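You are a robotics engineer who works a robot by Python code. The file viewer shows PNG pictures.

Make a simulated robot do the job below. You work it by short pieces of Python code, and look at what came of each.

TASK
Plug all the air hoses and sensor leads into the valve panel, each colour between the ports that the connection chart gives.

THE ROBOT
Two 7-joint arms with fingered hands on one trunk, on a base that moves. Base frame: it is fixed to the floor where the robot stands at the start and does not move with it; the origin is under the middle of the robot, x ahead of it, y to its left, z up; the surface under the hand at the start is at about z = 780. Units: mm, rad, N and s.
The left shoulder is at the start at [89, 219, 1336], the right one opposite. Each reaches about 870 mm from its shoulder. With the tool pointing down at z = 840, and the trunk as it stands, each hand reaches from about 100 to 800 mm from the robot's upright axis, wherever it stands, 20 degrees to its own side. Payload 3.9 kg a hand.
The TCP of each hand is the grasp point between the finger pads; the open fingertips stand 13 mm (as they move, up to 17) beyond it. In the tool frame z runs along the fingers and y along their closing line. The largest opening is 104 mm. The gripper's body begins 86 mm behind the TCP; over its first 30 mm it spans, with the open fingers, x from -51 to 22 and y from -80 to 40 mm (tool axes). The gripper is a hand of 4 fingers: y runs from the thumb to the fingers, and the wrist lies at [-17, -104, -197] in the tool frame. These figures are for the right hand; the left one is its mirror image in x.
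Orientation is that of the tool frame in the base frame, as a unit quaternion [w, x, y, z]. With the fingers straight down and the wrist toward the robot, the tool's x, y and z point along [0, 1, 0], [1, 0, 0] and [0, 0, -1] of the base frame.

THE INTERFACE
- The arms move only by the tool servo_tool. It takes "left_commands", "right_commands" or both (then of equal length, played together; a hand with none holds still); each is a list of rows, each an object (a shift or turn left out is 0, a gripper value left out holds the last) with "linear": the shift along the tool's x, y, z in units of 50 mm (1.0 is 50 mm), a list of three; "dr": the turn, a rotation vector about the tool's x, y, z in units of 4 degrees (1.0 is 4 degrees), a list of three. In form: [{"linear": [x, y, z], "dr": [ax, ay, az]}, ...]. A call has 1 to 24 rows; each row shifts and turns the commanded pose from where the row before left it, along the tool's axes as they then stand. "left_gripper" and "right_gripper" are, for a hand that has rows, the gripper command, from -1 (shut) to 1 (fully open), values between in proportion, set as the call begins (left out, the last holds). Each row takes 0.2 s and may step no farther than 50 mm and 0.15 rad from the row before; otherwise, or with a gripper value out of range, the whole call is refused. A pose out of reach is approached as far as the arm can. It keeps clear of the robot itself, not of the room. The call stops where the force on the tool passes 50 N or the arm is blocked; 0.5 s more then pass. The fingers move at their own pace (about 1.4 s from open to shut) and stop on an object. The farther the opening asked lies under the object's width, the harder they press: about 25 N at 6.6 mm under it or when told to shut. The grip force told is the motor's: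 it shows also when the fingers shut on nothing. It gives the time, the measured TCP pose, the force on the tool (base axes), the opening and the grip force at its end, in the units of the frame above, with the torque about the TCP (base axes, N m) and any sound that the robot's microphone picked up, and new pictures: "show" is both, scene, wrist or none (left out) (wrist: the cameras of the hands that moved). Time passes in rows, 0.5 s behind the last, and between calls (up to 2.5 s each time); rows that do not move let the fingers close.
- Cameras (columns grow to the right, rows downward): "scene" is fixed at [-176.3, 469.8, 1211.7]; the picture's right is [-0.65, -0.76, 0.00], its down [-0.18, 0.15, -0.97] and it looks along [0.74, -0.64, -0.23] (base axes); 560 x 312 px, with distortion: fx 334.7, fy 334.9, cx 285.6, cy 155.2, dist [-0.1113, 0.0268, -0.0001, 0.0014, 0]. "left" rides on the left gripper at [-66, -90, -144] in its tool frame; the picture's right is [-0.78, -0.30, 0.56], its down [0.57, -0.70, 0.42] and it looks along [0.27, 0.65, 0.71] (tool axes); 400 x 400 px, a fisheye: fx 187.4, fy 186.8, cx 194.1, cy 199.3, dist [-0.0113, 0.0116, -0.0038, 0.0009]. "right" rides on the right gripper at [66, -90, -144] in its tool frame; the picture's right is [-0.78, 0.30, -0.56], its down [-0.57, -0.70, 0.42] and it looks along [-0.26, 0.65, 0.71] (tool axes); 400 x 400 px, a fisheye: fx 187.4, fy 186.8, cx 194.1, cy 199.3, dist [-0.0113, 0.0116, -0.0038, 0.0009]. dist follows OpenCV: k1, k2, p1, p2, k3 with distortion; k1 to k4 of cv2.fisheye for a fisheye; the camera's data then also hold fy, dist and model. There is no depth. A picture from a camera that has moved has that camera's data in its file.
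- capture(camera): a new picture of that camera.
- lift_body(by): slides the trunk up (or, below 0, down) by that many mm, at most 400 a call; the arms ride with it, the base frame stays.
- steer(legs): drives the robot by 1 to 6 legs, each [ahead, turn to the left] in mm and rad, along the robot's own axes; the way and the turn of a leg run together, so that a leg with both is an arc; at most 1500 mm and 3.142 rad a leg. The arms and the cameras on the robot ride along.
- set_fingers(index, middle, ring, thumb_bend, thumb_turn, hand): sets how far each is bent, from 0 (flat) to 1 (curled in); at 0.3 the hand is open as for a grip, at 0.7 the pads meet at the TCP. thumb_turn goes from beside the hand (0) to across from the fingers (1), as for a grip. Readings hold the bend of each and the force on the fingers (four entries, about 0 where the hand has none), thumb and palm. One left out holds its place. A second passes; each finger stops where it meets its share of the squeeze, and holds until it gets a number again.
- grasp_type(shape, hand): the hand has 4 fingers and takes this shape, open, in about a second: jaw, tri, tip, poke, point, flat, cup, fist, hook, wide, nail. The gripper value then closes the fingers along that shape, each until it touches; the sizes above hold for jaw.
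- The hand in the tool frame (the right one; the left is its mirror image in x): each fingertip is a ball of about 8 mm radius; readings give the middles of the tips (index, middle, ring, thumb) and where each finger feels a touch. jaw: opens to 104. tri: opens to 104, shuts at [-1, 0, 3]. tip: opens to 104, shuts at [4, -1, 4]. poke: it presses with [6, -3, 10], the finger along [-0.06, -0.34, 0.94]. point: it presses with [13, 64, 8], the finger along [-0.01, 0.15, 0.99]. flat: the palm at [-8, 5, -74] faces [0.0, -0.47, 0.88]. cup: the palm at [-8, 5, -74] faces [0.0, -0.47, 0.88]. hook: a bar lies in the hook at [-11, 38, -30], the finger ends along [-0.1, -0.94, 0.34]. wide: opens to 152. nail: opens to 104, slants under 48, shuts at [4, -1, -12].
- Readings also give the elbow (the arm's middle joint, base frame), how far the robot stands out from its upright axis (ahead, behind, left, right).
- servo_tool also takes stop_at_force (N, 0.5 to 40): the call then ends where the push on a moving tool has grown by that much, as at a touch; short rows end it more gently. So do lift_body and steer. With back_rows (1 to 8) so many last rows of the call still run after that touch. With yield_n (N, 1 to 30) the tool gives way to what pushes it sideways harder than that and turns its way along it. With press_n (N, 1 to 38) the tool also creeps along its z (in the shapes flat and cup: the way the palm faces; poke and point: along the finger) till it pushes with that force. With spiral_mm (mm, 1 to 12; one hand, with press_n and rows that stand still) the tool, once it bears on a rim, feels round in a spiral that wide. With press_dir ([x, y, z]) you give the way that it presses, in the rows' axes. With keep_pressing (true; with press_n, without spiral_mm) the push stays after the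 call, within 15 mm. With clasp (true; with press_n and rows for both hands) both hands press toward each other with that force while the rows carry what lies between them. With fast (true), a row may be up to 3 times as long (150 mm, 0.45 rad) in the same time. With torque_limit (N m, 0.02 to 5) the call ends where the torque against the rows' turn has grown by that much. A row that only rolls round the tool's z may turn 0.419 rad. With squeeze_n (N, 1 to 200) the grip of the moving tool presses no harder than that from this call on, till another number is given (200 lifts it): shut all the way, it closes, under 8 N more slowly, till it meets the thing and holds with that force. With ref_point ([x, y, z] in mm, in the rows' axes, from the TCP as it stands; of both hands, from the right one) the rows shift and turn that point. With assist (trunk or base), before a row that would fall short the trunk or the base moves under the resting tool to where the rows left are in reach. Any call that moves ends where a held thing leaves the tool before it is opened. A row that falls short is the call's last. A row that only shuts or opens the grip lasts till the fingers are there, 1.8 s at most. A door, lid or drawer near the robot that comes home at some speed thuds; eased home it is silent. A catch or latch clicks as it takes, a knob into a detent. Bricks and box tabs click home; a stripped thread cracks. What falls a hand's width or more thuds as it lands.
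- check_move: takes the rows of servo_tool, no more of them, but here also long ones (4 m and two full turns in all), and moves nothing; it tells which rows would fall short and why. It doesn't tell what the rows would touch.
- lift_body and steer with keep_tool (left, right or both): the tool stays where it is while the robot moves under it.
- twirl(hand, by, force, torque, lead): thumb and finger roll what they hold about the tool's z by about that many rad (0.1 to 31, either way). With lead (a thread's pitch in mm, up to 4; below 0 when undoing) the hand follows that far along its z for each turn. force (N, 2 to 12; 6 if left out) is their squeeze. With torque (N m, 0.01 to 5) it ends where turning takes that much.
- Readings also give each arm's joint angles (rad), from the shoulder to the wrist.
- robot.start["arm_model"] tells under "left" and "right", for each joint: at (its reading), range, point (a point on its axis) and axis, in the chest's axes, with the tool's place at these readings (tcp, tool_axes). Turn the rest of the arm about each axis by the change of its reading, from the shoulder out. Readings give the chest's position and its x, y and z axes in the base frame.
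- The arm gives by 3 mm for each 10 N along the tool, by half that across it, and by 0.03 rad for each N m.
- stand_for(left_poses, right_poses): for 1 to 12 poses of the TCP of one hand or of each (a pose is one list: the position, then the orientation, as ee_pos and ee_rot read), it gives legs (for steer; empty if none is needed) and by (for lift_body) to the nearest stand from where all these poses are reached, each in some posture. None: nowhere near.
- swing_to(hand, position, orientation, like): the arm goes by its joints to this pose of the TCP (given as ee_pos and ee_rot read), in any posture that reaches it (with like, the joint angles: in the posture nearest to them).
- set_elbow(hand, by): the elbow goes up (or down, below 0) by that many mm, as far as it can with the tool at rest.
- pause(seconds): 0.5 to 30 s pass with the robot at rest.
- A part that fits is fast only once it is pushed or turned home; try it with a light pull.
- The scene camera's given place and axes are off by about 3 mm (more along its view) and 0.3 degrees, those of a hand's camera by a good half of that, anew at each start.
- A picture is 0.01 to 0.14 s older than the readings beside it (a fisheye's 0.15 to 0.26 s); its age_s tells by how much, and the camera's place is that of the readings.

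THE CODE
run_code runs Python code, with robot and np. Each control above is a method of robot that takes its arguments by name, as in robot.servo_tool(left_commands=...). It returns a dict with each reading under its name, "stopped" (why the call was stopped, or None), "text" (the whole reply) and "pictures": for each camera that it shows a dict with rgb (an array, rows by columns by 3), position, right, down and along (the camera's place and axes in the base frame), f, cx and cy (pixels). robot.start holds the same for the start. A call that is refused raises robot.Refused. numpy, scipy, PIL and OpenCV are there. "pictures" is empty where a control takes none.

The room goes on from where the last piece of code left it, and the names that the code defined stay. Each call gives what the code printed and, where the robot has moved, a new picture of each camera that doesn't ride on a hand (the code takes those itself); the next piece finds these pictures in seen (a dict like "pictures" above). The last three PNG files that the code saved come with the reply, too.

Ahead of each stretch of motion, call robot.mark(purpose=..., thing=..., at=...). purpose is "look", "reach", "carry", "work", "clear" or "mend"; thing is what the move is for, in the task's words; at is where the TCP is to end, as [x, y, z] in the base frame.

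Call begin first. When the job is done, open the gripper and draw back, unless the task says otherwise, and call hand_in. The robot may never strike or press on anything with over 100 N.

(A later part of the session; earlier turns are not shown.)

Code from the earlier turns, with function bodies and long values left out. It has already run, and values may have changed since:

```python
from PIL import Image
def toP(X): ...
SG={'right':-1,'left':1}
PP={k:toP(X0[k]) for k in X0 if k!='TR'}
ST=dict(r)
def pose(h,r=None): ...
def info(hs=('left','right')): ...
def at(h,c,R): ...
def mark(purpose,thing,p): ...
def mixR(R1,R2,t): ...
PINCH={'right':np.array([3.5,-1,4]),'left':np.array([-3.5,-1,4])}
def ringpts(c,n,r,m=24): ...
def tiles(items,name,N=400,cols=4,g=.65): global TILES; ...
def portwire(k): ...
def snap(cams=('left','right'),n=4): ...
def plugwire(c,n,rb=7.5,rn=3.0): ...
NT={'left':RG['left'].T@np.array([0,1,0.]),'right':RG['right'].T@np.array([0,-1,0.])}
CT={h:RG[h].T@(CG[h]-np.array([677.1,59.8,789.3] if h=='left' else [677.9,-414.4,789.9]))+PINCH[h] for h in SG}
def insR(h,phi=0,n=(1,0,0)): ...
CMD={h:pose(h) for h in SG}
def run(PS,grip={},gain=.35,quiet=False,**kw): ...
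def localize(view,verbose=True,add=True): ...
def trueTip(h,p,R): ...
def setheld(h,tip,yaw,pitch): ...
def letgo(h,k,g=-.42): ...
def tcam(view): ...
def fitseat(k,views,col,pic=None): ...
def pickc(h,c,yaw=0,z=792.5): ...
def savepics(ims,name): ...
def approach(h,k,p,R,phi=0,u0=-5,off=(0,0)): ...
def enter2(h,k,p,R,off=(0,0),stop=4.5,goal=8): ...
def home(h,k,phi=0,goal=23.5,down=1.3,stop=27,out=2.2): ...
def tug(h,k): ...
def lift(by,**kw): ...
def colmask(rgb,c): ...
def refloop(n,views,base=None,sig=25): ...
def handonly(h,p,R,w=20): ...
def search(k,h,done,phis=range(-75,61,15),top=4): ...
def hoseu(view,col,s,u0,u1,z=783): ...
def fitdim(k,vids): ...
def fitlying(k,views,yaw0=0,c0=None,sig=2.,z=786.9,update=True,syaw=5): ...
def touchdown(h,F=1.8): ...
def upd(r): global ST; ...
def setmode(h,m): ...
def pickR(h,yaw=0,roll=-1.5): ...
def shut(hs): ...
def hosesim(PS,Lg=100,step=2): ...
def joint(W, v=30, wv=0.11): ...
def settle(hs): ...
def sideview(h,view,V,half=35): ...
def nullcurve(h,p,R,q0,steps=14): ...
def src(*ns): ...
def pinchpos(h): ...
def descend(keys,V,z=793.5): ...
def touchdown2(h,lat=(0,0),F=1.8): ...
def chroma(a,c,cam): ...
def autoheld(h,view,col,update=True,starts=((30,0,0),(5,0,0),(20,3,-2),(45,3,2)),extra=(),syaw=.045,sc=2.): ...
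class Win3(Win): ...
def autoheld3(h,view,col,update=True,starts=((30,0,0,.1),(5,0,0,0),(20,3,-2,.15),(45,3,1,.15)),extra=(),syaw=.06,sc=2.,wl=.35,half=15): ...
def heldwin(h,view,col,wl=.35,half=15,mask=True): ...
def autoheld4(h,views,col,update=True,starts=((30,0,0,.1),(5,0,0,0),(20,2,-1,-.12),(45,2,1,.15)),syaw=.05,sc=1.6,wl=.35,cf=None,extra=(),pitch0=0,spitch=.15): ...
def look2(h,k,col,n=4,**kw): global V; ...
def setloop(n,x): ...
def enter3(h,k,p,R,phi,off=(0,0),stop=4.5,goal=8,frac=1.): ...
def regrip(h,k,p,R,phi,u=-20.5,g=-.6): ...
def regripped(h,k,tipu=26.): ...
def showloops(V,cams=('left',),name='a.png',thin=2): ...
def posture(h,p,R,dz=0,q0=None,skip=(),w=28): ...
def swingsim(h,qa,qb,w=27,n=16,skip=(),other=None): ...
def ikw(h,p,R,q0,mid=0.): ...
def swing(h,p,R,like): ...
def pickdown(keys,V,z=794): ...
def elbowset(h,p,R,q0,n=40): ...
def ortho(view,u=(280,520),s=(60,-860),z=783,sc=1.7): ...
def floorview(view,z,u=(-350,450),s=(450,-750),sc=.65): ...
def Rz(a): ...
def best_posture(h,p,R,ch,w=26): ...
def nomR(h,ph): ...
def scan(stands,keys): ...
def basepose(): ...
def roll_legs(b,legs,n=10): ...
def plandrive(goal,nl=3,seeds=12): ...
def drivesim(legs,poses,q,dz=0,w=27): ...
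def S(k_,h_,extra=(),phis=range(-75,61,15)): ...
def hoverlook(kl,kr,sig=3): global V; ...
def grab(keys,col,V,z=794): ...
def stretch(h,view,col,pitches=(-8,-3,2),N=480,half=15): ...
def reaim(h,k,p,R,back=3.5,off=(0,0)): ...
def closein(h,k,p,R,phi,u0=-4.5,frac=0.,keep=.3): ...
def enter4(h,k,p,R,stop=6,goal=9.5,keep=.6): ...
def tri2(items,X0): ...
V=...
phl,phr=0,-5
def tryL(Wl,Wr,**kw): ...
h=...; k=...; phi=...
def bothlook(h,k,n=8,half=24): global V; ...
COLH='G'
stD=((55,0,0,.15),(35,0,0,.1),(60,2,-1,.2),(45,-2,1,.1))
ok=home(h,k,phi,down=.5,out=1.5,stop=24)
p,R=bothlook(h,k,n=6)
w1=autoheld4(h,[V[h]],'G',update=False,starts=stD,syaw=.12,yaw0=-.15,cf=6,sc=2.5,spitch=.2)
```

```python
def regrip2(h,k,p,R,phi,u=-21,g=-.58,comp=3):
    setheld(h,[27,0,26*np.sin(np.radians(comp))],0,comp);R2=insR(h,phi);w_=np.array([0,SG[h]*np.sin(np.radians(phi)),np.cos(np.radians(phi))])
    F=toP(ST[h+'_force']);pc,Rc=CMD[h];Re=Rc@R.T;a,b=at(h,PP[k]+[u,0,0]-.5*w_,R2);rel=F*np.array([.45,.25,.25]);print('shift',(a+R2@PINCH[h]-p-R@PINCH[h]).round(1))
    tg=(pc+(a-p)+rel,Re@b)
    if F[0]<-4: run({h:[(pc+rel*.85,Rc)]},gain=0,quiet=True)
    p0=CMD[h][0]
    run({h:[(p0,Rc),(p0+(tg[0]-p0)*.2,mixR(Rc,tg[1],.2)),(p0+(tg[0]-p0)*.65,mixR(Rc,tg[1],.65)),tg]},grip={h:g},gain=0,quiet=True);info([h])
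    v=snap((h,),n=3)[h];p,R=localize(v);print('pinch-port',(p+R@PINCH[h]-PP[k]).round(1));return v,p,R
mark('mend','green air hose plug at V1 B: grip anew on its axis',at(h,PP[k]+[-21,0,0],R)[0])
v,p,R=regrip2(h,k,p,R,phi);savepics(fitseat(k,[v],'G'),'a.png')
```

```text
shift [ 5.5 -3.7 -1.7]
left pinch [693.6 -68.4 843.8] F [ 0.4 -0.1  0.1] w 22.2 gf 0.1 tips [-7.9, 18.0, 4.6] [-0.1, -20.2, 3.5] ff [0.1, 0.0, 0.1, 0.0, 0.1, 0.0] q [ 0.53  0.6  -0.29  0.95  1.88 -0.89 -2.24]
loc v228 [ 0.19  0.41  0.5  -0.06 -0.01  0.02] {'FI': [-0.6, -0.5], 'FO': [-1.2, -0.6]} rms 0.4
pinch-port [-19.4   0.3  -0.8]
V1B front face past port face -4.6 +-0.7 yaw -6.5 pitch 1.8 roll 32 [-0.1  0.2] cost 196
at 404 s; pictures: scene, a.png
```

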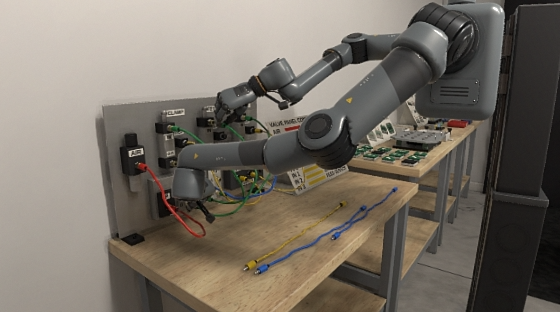

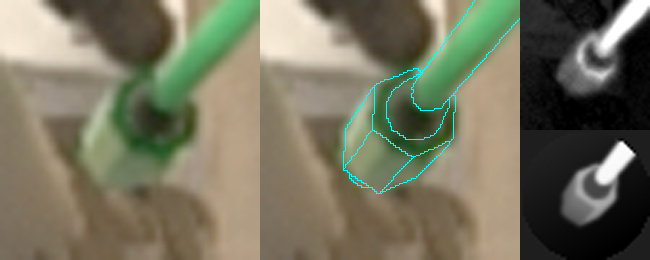

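```python
ok=regripped(h,k,27)
if ok:
    mark('work','green air hose plug into V1 B',at(h,PP[k]+[-14,0,0],R)[0])
    ok=home(h,k,phi,down=.6,out=.5);print('snap',ok)
    if ok: print('held',tug(h,k))
```

```text
left pinch [693.  -68.7 844.2] F [-1.2  3.1 -0.1] w 9.4 gf 11.6 tips [-8.6, 11.6, 3.6] [1.1, -14.3, 3.1] ff [8.7, 0.0, 0.0, 0.0, 11.2, 0.0] q [ 0.52  0.6  -0.29  0.96  1.88 -0.89 -2.23]
left touch [[-5.4, 6.1, 2.8], None, None, [-1.1, -9.5, 3.7]]
left tip-port (reading) [ 6.8 -0.4 -0.9] n [ 1.  0. -0.] F [-1.2  3.1 -0.1] T [0.01 0.02 0.03] gf 11.6 ff [8.7, 0.0, 0.0, 0.0, 11.2, 0.0] touch [[-5.4, 6.1, 2.8], None, None, [-1.1, -9.5, 3.7]]
touch rel port [[-20.7, -7.5, 0.7], [-19.7, 8.5, -1.4]]
>> heard: snap
left tip-port (reading) [13.3  0.6 -2.5] n [ 1.    -0.002 -0.006] F [-16.4   1.4   1.6] T [0.01 0.06 0.07] gf 24.9 ff [24.8, 0.0, 0.0, 0.0, 25.2, 0.0] touch [[-5.2, 5.8, 2.7], None, None, [0.3, -9.1, 1.7]]
snap True
left tip-port (reading) [13.5  1.7 -2.5] n [ 1.     0.001 -0.   ] F [6.  2.2 0.4] T [-0.05  0.    0.08] gf 25.1 ff [20.3, 0.1, 0.1, 0.1, 24.1, 0.0] touch [[-4.9, 6.1, 2.8], None, None, [0.4, -7.5, 2.3]]
held True
at 409 s; pictures: scene
```

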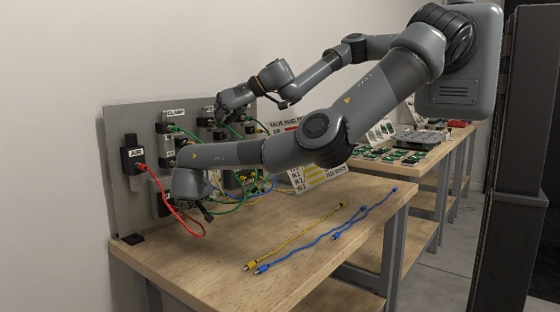

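```python
mark('clear','green air hose plug at V1 B',pose(h)[0])
letgo(h,k,g=-.5)
h='right';k='FI';phi=phr
V=snap(('right',),n=4);p,R=localize(V[h]);w=autoheld4(h,[V[h]],'G',starts=((30,0,0,.1),(5,0,0,0),(50,1,-1,.2),(45,-1,1,.3)),spitch=.25,cf=3,sc=2,syaw=.08)
savepics([w[0].pic(360)],'b.png');p,R=bothlook(h,k,n=6);info([h])
```

```text
open 25.4
loc v229 [ 0.08  0.47  1.08  0.1  -0.01 -0.01] {'CO': [-0.6, -1.8], 'FO': [-0.8, -1.4], 'V3A': [-0.6, -0.8]} rms 0.4
right [229] c [ 3.6  0.4 -2.1] yaw 1.9 pitch 10.6 roll 15 tip [29.2  1.3  2.7] cost 48 | touch [[-0.7, 8.3, 0.3], [0.3, -6.6, 1.0]] | alt [(49, [29.7, 0.8, 3.8]), (49, [29.7, 0.8, 3.5]), (172, [27.9, -1.1, -2.0])]
loc v230 [ 0.08  0.46  1.08  0.1  -0.01 -0.01] {'CO': [-0.6, -1.8], 'FO': [-0.8, -1.4], 'V3A': [-0.6, -0.9]} rms 0.4
loc v231 [-0.15  0.08  0.57 -0.03 -0.05 -0.01] {'FI': [0.4, -1.1], 'FO': [-0.0, -1.0]} rms 0.3
tip-port [-10.9  -0.6  -0. ] [0.994 0.005 0.111]
right pinch [ 672.9 -172.5 1076.1] F [ 0.3 -0.1  0.2] w 13.0 gf 11.2 tips [8.0, 11.2, 3.1] [0.2, -13.2, 1.6] ff [9.5, 0.0, 0.0, 0.1, 9.5, 0.0] q [ 1.58  0.42 -1.7   1.49  0.44 -0.73  0.68]
at 411 s; pictures: scene, b.png, a.png
```

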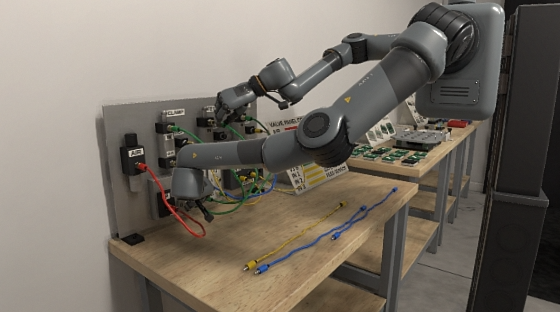

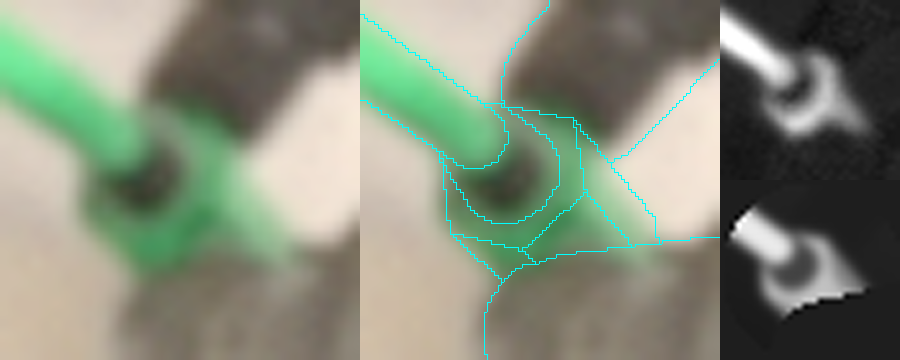

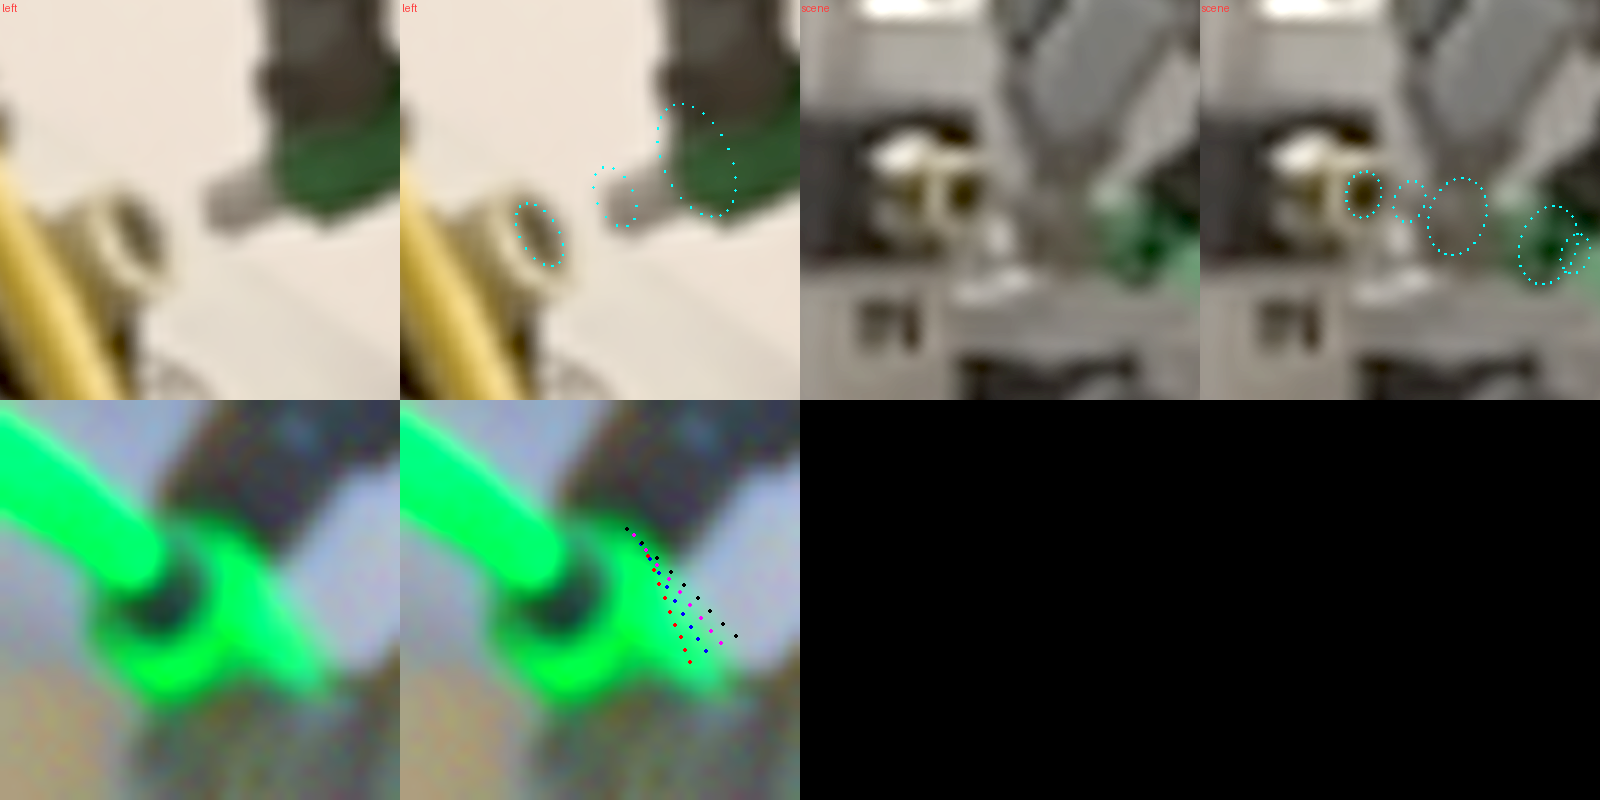

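```python
import inspect
print(h,k,phi,COLH);info()
mark('work','green hose plug into FEED IN',at(h,PP[k]-[3,0,0],insR(h,phi))[0])
v,p,R=closein(h,k,p,R,phi,frac=.6)
p,R=bothlook(h,k)
```

```text
right FI -5 G
left pinch [697.7 -67.  843.7] F [-0.9 -0.  -0.1] w 25.4 gf 0.0 tips [-8.9, 20.3, 4.0] [0.0, -21.8, 3.5] ff [0.1, 0.0, 0.1, 0.0, 0.1, 0.0] q [ 0.55  0.58 -0.28  0.92  1.87 -0.9  -2.25]
right pinch [ 672.9 -172.5 1076.1] F [ 0.3 -0.1  0.2] w 13.0 gf 11.2 tips [8.0, 11.2, 3.1] [0.2, -13.2, 1.6] ff [9.5, 0.0, 0.0, 0.1, 9.5, 0.0] q [ 1.58  0.42 -1.7   1.49  0.44 -0.73  0.68]
loc v233 [ 0.18 -0.03  1.32  0.04 -0.03 -0.03] {'CO': [0.0, -2.3], 'FO': [0.2, -1.9], 'FS': [-0.2, -1.3], 'V3A': [0.5, -1.2]} rms 0.6
before port [-4.7 -0.6 -1.7] err [ 0.1 -0.4 -2.7]
loc v234 [ 0.17 -0.04  1.32  0.04 -0.03 -0.03] {'CO': [0.0, -2.3], 'FO': [0.2, -1.9], 'FS': [-0.2, -1.3], 'V3A': [0.4, -1.2]} rms 0.6
loc v235 [-0.33  0.35  0.61 -0.09 -0.11 -0.02] {'FI': [0.4, -2.3], 'FO': [-0.2, -1.0]} rms 0.4
tip-port [-4.7 -0.6 -1.7] [0.999 0.006 0.049]
at 412 s; pictures: scene, a.png
```

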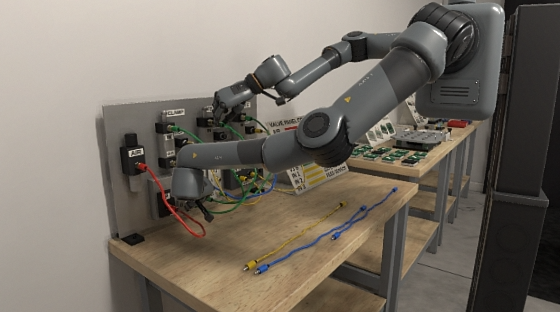

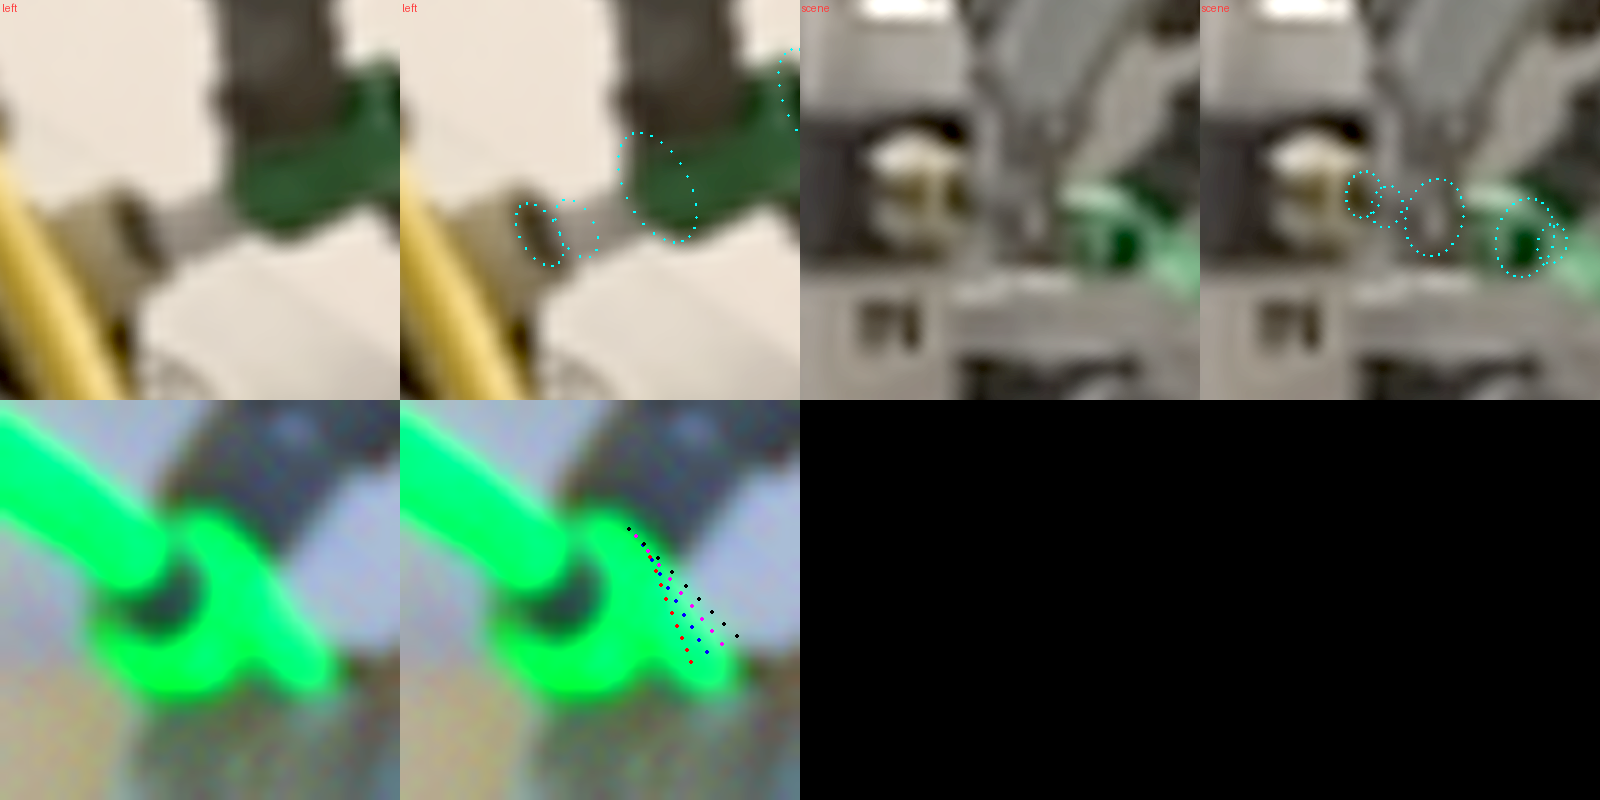

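```python
mark('work','green hose plug into FEED IN',at(h,PP[k]-[14,0,0],insR(h,phi))[0])
ok=enter4(h,k,p,R,keep=.85);print(ok)
p,R=bothlook(h,k)
```

```text
>> stopped in row 8 (right hand): the force on the tool changed by as much as was asked; the commanded pose now lies on the row's line, as far along as the tool got
right tip-port (reading) [ 1.9 -1.4 -0.6] n [0.999 0.004 0.042] F [-3.9 -1.1  0.1] T [ 0.01  0.07 -0.07] gf 22.4 ff [20.8, 0.0, 0.0, 0.1, 22.0, 0.0] touch [[5.8, 6.8, 3.3], None, None, [-0.1, -6.9, 2.0]]
False
loc v237 [ 0.67  1.5   1.64  0.11 -0.08 -0.04] {'CO': [-0.5, -3.4], 'FO': [-1.4, -2.5], 'FS': [-1.9, -2.1], 'V3A': [-1.4, -2.8]} rms 0.4
loc v238 [ 0.07  0.46  0.83 -0.12 -0.    0.01] {'FO': [-1.0, -1.3]} rms 0.4
tip-port [2.6 0.1 1.1] [0.999 0.003 0.043]
at 414 s; pictures: scene, a.png
```

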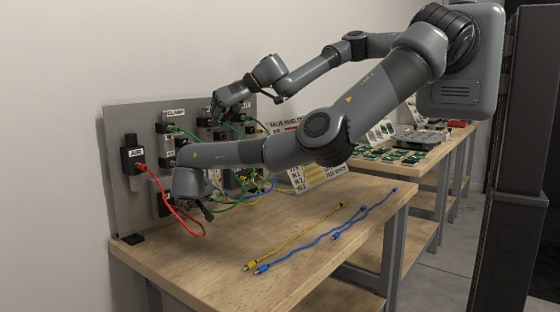

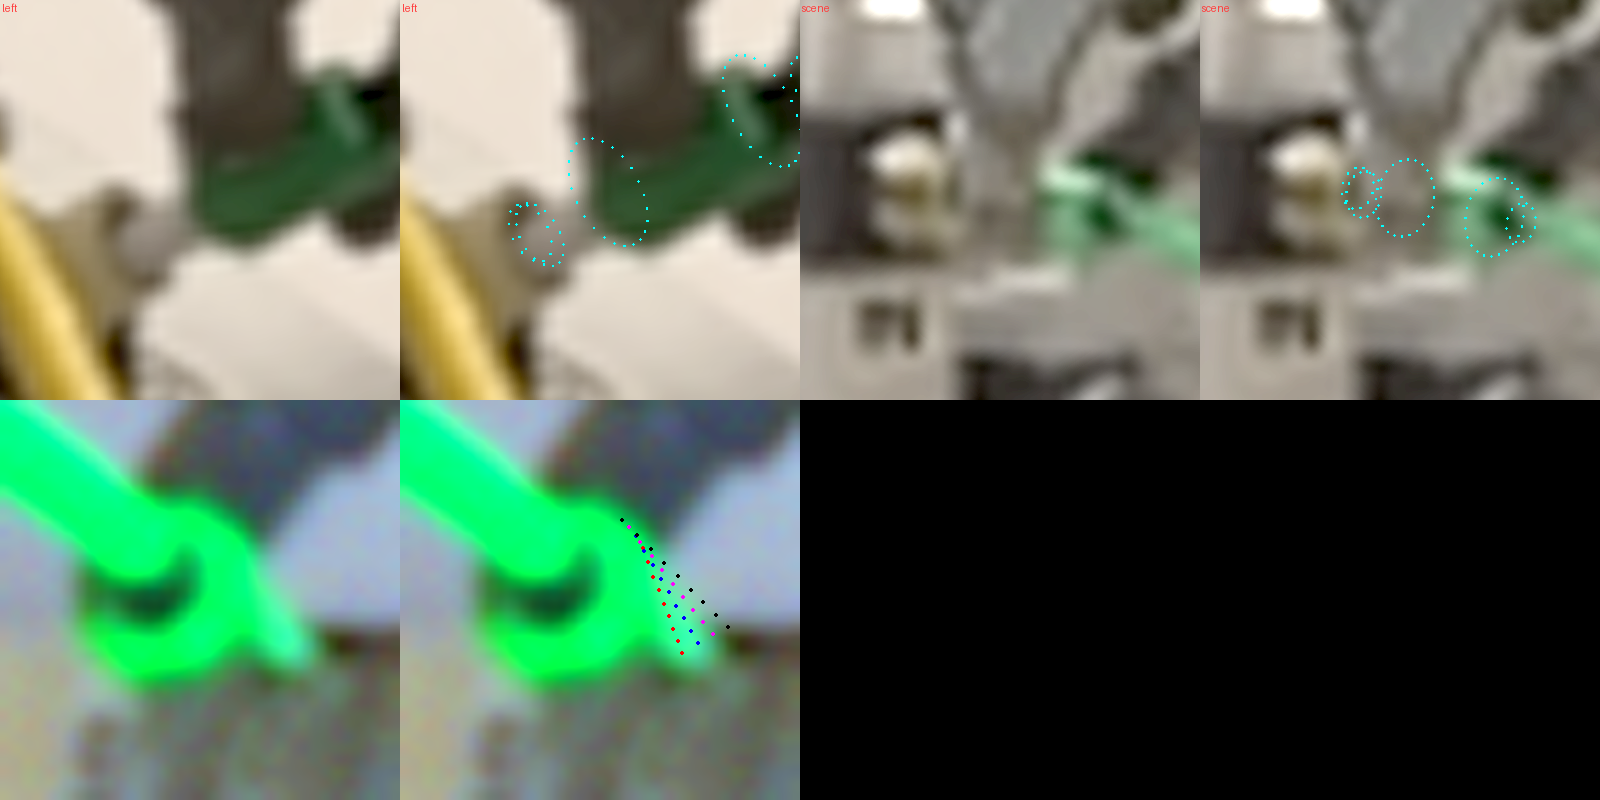

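```python
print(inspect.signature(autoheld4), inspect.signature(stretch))
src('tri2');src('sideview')
w=autoheld4(h,[V[h]],'G')[0]
print('tip-port',(trueTip(h,p,R)[0]-PP[k]).round(1),trueTip(h,p,R)[1].round(3))
cl=tcam(V['left']);cr=tcam(V['right']);print('left cam rel',(cl['position']-PP[k]).round(),'right cam rel',(cr['position']-PP[k]).round())
c,nn=p+R@CT[h],R@NT[h];W_=plugwire(c,nn,7,3.8)[:4]+portwire(k)
tiles([(cl,PP[k]-[6,0,0],16,[],'left'),(cl,PP[k]-[6,0,0],16,W_,'left'),(cr,PP[k]-[15,0,0],30,[],'own'),(cr,PP[k]-[15,0,0],30,W_,'own')],'a.png',N=500,cols=2)
savepics([w.pic(400)],'b.png')
```

```text
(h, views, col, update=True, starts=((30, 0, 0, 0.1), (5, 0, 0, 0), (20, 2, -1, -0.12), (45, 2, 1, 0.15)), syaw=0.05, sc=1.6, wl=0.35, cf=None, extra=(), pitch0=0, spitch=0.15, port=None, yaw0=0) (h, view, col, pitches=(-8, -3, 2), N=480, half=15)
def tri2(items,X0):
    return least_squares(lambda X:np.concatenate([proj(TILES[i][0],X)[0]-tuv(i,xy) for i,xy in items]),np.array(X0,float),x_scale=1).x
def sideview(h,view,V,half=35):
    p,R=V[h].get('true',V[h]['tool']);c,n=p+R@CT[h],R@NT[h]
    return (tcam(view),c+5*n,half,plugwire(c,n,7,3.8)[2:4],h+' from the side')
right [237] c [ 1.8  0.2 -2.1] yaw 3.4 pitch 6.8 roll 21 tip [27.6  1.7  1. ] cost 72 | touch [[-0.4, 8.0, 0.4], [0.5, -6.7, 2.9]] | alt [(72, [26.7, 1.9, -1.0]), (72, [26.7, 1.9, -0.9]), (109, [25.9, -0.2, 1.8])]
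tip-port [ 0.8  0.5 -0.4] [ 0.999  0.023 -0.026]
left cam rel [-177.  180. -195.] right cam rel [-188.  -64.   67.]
at 414 s; pictures: a.png, b.png
```

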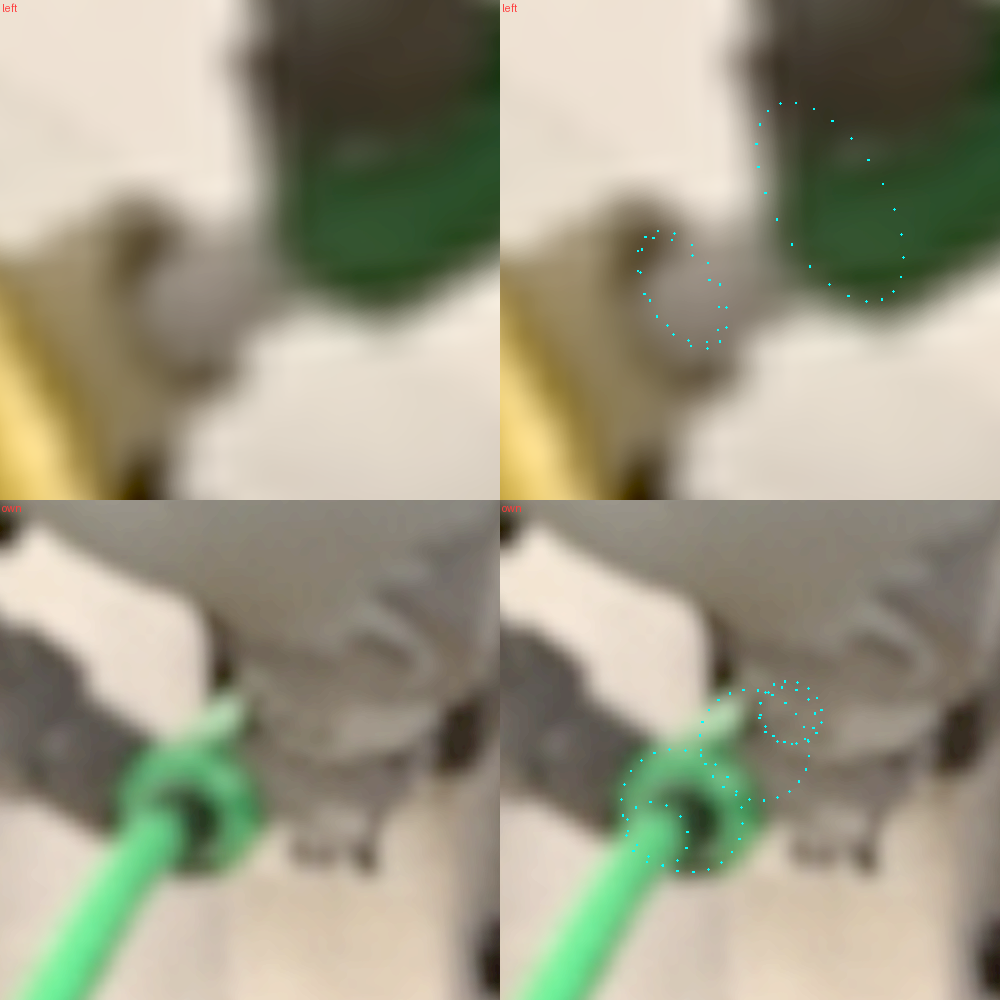

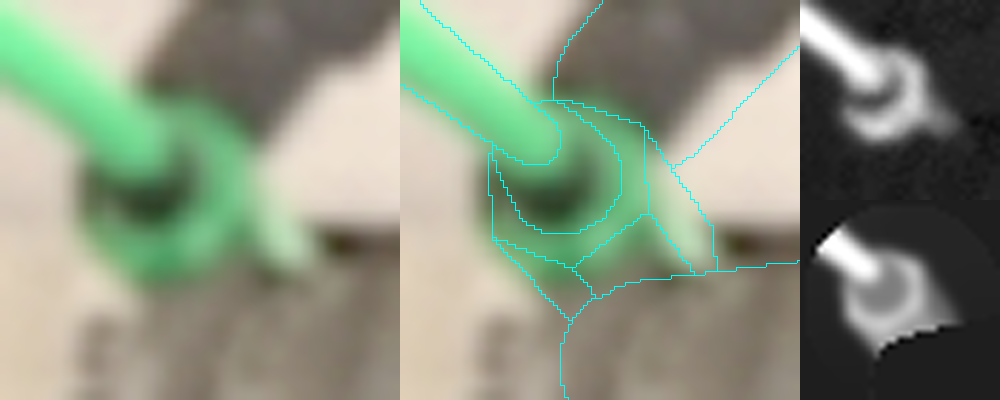

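```python
setheld(h,[27.0,0.2,1.0],2,6.8);print((trueTip(h,p,R)[0]-PP[k]).round(1))
mark('mend','green hose plug: re-aim at FEED IN',pose(h)[0]-[3,0,0])
v,p,R=reaim(h,k,p,R,back=4.5)
p,R=bothlook(h,k)
cl=tcam(V['left']);cr=tcam(V['right'])
c,nn=p+R@CT[h],R@NT[h];W_=plugwire(c,nn,7,3.8)[:4]+portwire(k)
tiles([(cl,PP[k]-[14,0,0],24,[],'left'),(cl,PP[k]-[14,0,0],24,W_,'left'),(cr,PP[k]-[22,0,0],24,[],'own'),(cr,PP[k]-[22,0,0],24,W_,'own')],'b.png',N=500,cols=2)
print((pose(h)[0]-CMD[h][0]).round(1))
```

```text
[ 0.1 -1.  -0.2]
from [ 0.1 -1.  -0.2]
loc v240 [-0.13  0.04  1.19  0.04  0.01 -0.01] {'CO': [-0.5, -1.9], 'FO': [-0.2, -1.1], 'FS': [-0.2, -1.1], 'V3A': [0.4, -0.5]} rms 0.6
right tip-port (reading) [-4.4 -0.6 -2.8] n [ 1.    -0.    -0.023] F [ 0.1 -0.2  0. ] T [-0.01 -0.01  0.03] gf 10.8 ff [10.6, 0.0, 0.0, 0.0, 10.6, 0.0] touch [[7.6, 6.3, 3.0], None, None, [1.9, -6.4, 3.0]]
now [-4.5 -0.6 -1.6]
loc v241 [-0.13 -0.02  1.2   0.04 -0.   -0.  ] {'CO': [-0.6, -1.9], 'FO': [-0.1, -1.2], 'FS': [-0.1, -1.1], 'V3A': [0.5, -0.7]} rms 0.6
loc v242 [-0.18  0.29  1.1  -0.11 -0.03 -0.01] {'FO': [-0.3, -1.8]} rms 0.5
tip-port [-4.5 -0.6 -1.6] [ 1.    -0.    -0.023]
[ 0.6  0.9 -1.2]
at 416 s; pictures: scene, a.png, b.png
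```

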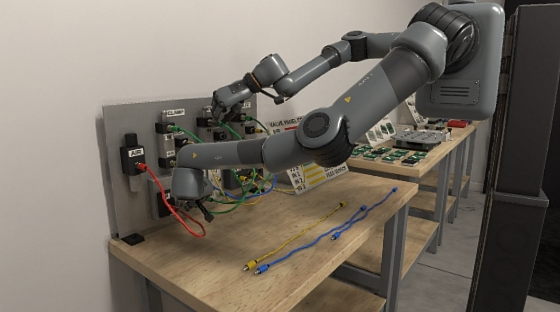

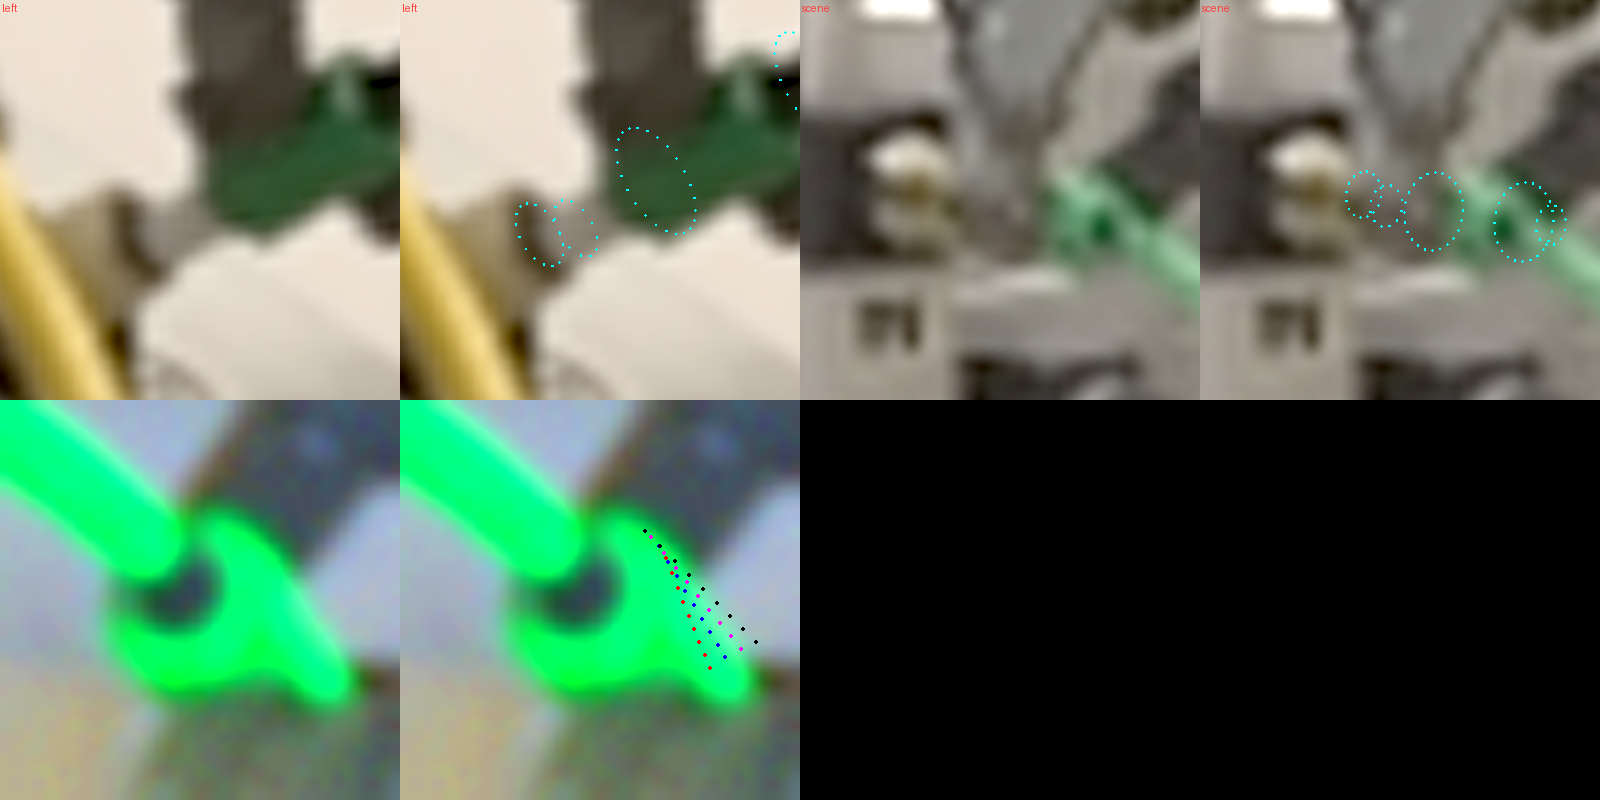

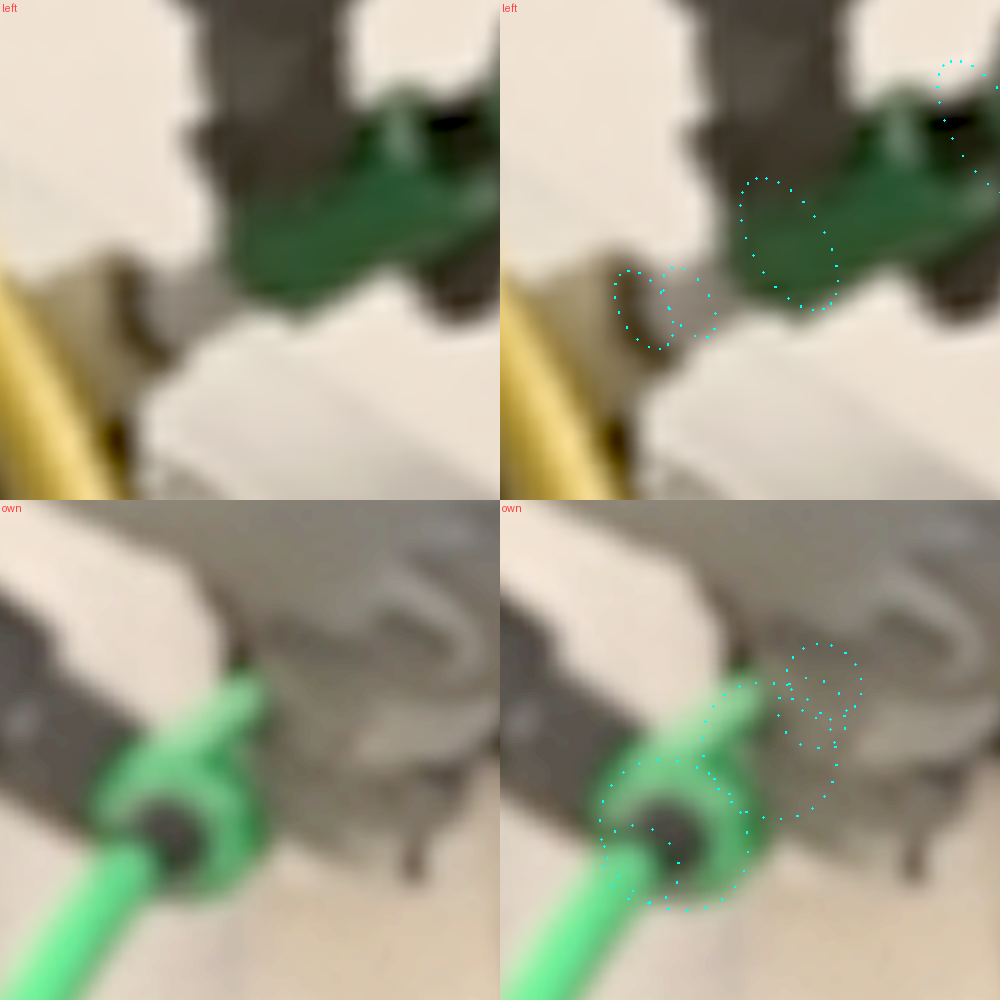

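```python
w=autoheld4(h,[V[h]],'G',pitch0=8)[0]
print('tip-port',(trueTip(h,p,R)[0]-PP[k]).round(1),trueTip(h,p,R)[1].round(3))
c,nn=p+R@CT[h],R@NT[h];W_=plugwire(c,nn,7,3.8)[:4]+portwire(k)
tiles([(cl,PP[k]-[22,0,0],30,[],'left'),(cl,PP[k]-[22,0,0],30,W_,'left'),(cr,PP[k]-[22,0,0],24,[],'own'),(cr,PP[k]-[22,0,0],24,W_,'own')],'a.png',N=600,cols=2)
savepics([w.pic(400)],'b.png')
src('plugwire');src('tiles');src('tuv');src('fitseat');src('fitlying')
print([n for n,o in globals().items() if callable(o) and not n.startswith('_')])
```

```text
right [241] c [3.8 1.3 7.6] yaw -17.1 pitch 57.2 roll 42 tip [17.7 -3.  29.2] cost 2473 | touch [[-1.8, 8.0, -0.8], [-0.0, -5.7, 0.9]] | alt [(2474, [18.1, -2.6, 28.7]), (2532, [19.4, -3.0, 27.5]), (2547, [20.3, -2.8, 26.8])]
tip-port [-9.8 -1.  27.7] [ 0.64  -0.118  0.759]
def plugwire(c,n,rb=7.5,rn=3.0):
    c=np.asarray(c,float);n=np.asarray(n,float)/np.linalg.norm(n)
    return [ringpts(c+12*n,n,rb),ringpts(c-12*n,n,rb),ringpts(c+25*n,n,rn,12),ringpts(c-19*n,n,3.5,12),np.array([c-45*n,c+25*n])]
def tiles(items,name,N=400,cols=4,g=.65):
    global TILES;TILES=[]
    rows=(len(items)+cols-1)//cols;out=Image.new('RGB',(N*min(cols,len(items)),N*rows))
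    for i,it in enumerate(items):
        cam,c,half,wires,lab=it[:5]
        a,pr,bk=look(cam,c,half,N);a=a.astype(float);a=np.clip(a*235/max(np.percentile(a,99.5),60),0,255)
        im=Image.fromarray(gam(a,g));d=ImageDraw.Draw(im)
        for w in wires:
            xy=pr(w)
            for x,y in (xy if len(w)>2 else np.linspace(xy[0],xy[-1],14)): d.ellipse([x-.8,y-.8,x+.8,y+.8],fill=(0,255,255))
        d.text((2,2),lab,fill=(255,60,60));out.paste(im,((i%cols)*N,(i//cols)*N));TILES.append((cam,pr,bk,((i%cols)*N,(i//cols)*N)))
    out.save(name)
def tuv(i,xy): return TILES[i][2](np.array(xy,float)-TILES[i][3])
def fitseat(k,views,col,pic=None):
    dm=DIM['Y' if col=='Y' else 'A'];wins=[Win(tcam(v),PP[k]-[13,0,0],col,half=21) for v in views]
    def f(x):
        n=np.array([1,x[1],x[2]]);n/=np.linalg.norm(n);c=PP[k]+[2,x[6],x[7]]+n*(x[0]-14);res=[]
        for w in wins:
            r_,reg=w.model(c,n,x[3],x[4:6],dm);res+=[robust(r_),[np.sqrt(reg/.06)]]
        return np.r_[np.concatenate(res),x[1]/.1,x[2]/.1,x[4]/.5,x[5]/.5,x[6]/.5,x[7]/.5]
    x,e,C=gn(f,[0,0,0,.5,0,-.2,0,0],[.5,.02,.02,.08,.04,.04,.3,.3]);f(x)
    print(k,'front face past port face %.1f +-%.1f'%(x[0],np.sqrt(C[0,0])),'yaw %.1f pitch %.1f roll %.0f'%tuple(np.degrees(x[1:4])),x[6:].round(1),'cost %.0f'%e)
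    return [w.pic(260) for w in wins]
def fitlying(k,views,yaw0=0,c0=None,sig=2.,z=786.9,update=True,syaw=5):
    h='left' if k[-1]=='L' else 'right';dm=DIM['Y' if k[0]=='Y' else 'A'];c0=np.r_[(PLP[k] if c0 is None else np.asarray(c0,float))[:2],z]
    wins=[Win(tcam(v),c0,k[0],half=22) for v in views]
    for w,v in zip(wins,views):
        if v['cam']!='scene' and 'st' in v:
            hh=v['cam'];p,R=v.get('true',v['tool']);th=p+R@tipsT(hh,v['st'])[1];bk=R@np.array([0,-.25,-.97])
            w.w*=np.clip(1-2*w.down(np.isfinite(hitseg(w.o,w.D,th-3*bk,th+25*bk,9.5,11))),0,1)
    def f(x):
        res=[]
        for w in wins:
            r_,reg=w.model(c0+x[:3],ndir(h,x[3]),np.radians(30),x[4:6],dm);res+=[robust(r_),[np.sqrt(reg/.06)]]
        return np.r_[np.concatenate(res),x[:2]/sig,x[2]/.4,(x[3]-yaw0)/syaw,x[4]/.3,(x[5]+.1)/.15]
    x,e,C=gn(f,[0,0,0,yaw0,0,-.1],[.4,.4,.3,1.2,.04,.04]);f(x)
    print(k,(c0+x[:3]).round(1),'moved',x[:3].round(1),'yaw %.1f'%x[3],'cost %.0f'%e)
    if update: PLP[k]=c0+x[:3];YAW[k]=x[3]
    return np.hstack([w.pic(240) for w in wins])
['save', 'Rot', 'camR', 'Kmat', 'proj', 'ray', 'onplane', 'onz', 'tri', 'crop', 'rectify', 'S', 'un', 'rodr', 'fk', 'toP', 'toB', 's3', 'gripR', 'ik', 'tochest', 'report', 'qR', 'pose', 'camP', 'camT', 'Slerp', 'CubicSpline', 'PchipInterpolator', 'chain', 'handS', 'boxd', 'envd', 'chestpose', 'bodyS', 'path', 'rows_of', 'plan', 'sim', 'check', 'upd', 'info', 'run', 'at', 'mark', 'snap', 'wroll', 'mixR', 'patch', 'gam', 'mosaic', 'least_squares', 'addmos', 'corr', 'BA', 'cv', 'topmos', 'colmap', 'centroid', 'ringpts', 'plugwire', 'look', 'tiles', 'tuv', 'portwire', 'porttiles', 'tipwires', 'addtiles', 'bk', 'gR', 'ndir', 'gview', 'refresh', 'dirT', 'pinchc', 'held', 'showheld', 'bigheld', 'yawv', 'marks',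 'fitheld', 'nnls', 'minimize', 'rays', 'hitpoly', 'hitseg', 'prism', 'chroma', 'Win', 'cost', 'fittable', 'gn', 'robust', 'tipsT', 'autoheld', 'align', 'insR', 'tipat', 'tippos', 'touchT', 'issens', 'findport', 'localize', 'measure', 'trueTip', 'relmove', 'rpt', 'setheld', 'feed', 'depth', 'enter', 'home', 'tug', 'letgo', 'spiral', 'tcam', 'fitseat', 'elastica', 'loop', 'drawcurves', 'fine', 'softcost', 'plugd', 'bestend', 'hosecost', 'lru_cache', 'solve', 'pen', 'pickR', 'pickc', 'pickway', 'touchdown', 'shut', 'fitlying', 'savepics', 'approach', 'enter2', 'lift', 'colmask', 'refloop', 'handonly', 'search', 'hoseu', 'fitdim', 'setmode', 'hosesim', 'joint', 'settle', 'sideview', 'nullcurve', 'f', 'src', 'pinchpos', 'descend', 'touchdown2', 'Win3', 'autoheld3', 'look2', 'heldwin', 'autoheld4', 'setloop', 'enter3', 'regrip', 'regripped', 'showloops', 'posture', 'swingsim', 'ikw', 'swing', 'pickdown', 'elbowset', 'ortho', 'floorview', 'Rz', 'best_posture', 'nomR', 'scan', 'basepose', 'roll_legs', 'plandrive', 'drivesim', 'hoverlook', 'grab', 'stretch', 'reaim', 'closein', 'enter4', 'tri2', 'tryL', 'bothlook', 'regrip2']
at 416 s; pictures: a.png, b.png
```

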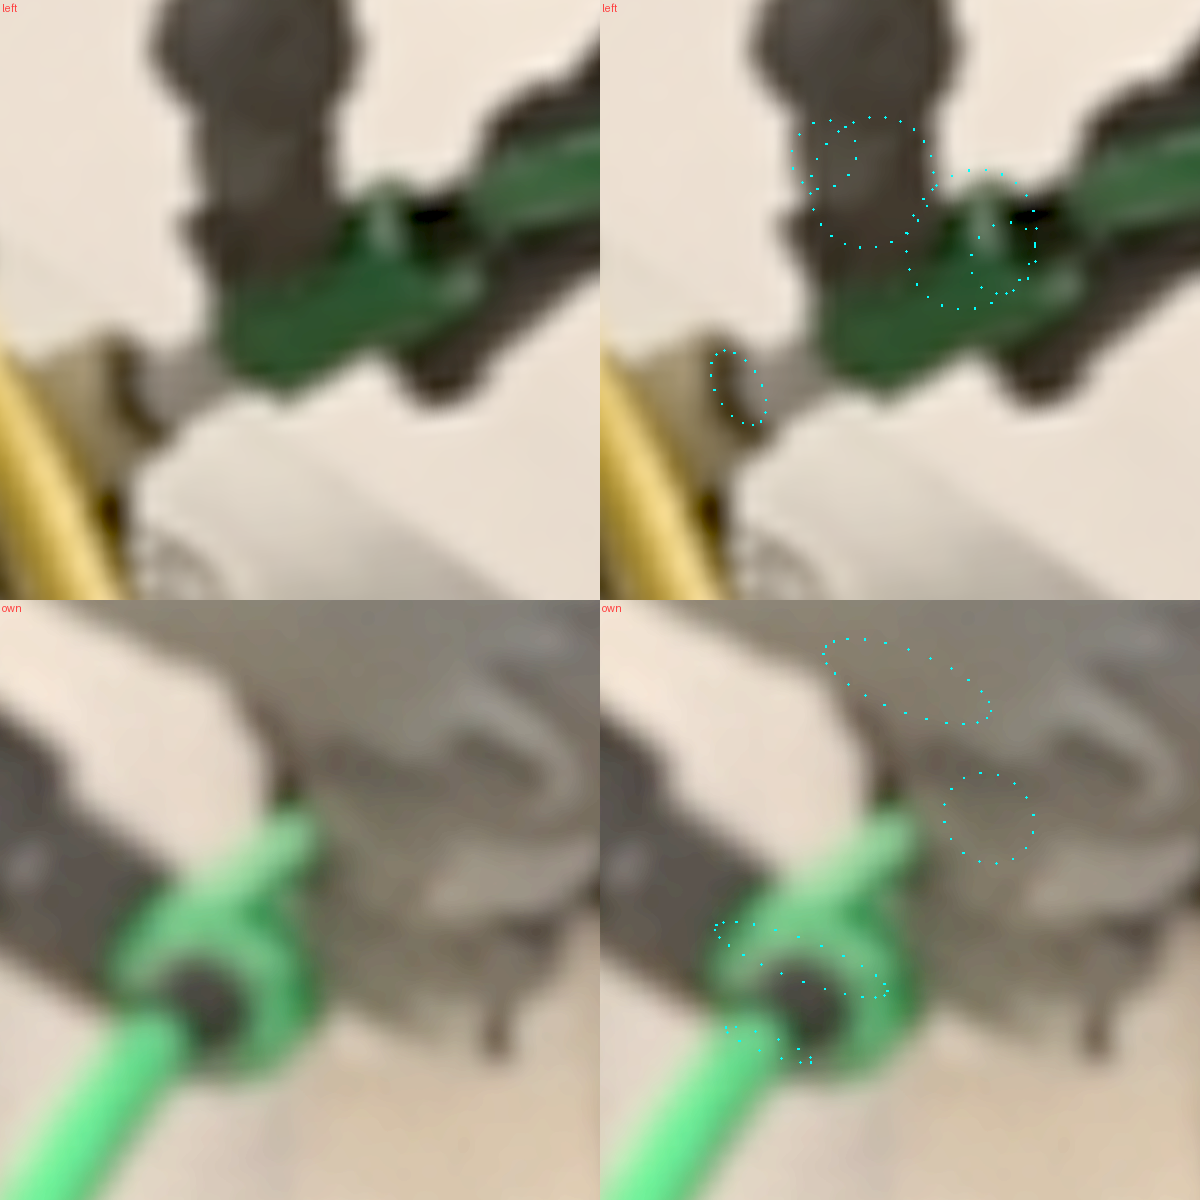

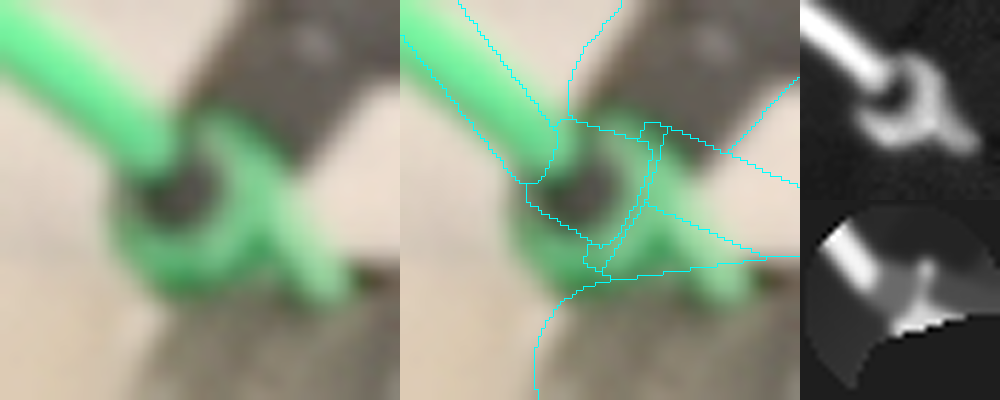

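```python
Xr=tri2([(0,(428,243)),(2,(213,990))],PP[k]-[40,0,0]);print('rear',(Xr-PP[k]).round(1))
setheld(h,[28.5,0.2,1.5],2,8)
w=autoheld4(h,[V[h]],'G',pitch0=.1)[0]
print('tip-port',(trueTip(h,p,R)[0]-PP[k]).round(1),trueTip(h,p,R)[1].round(3))
c,nn=p+R@CT[h],R@NT[h];print('model rear',(c-12*nn-PP[k]).round(1));W_=plugwire(c,nn,7,3.8)[:4]+portwire(k)
tiles([(cl,PP[k]-[22,0,0],30,[],'left'),(cl,PP[k]-[22,0,0],30,W_,'left'),(cr,PP[k]-[22,0,0],24,[],'own'),(cr,PP[k]-[22,0,0],24,W_,'own')],'a.png',N=600,cols=2)
savepics([w.pic(400)],'b.png')
```

```text
rear [-38.6   0.5  -1.5]
right [241] c [ 2.5  0.7 -1.9] yaw 1.5 pitch 9.7 roll 20 tip [28.1  1.4  2.5] cost 37 | touch [[-1.8, 8.0, -0.8], [-0.0, -5.7, 0.9]] | alt [(38, [28.3, 1.4, 2.2]), (38, [28.3, 1.3, 2.4]), (38, [28.4, 1.4, 2.2])]
tip-port [-3.2  0.6 -0.4] [ 1.    -0.005  0.029]
model rear [-41.2   0.8  -1.5]
at 416 s; pictures: a.png, b.png
```

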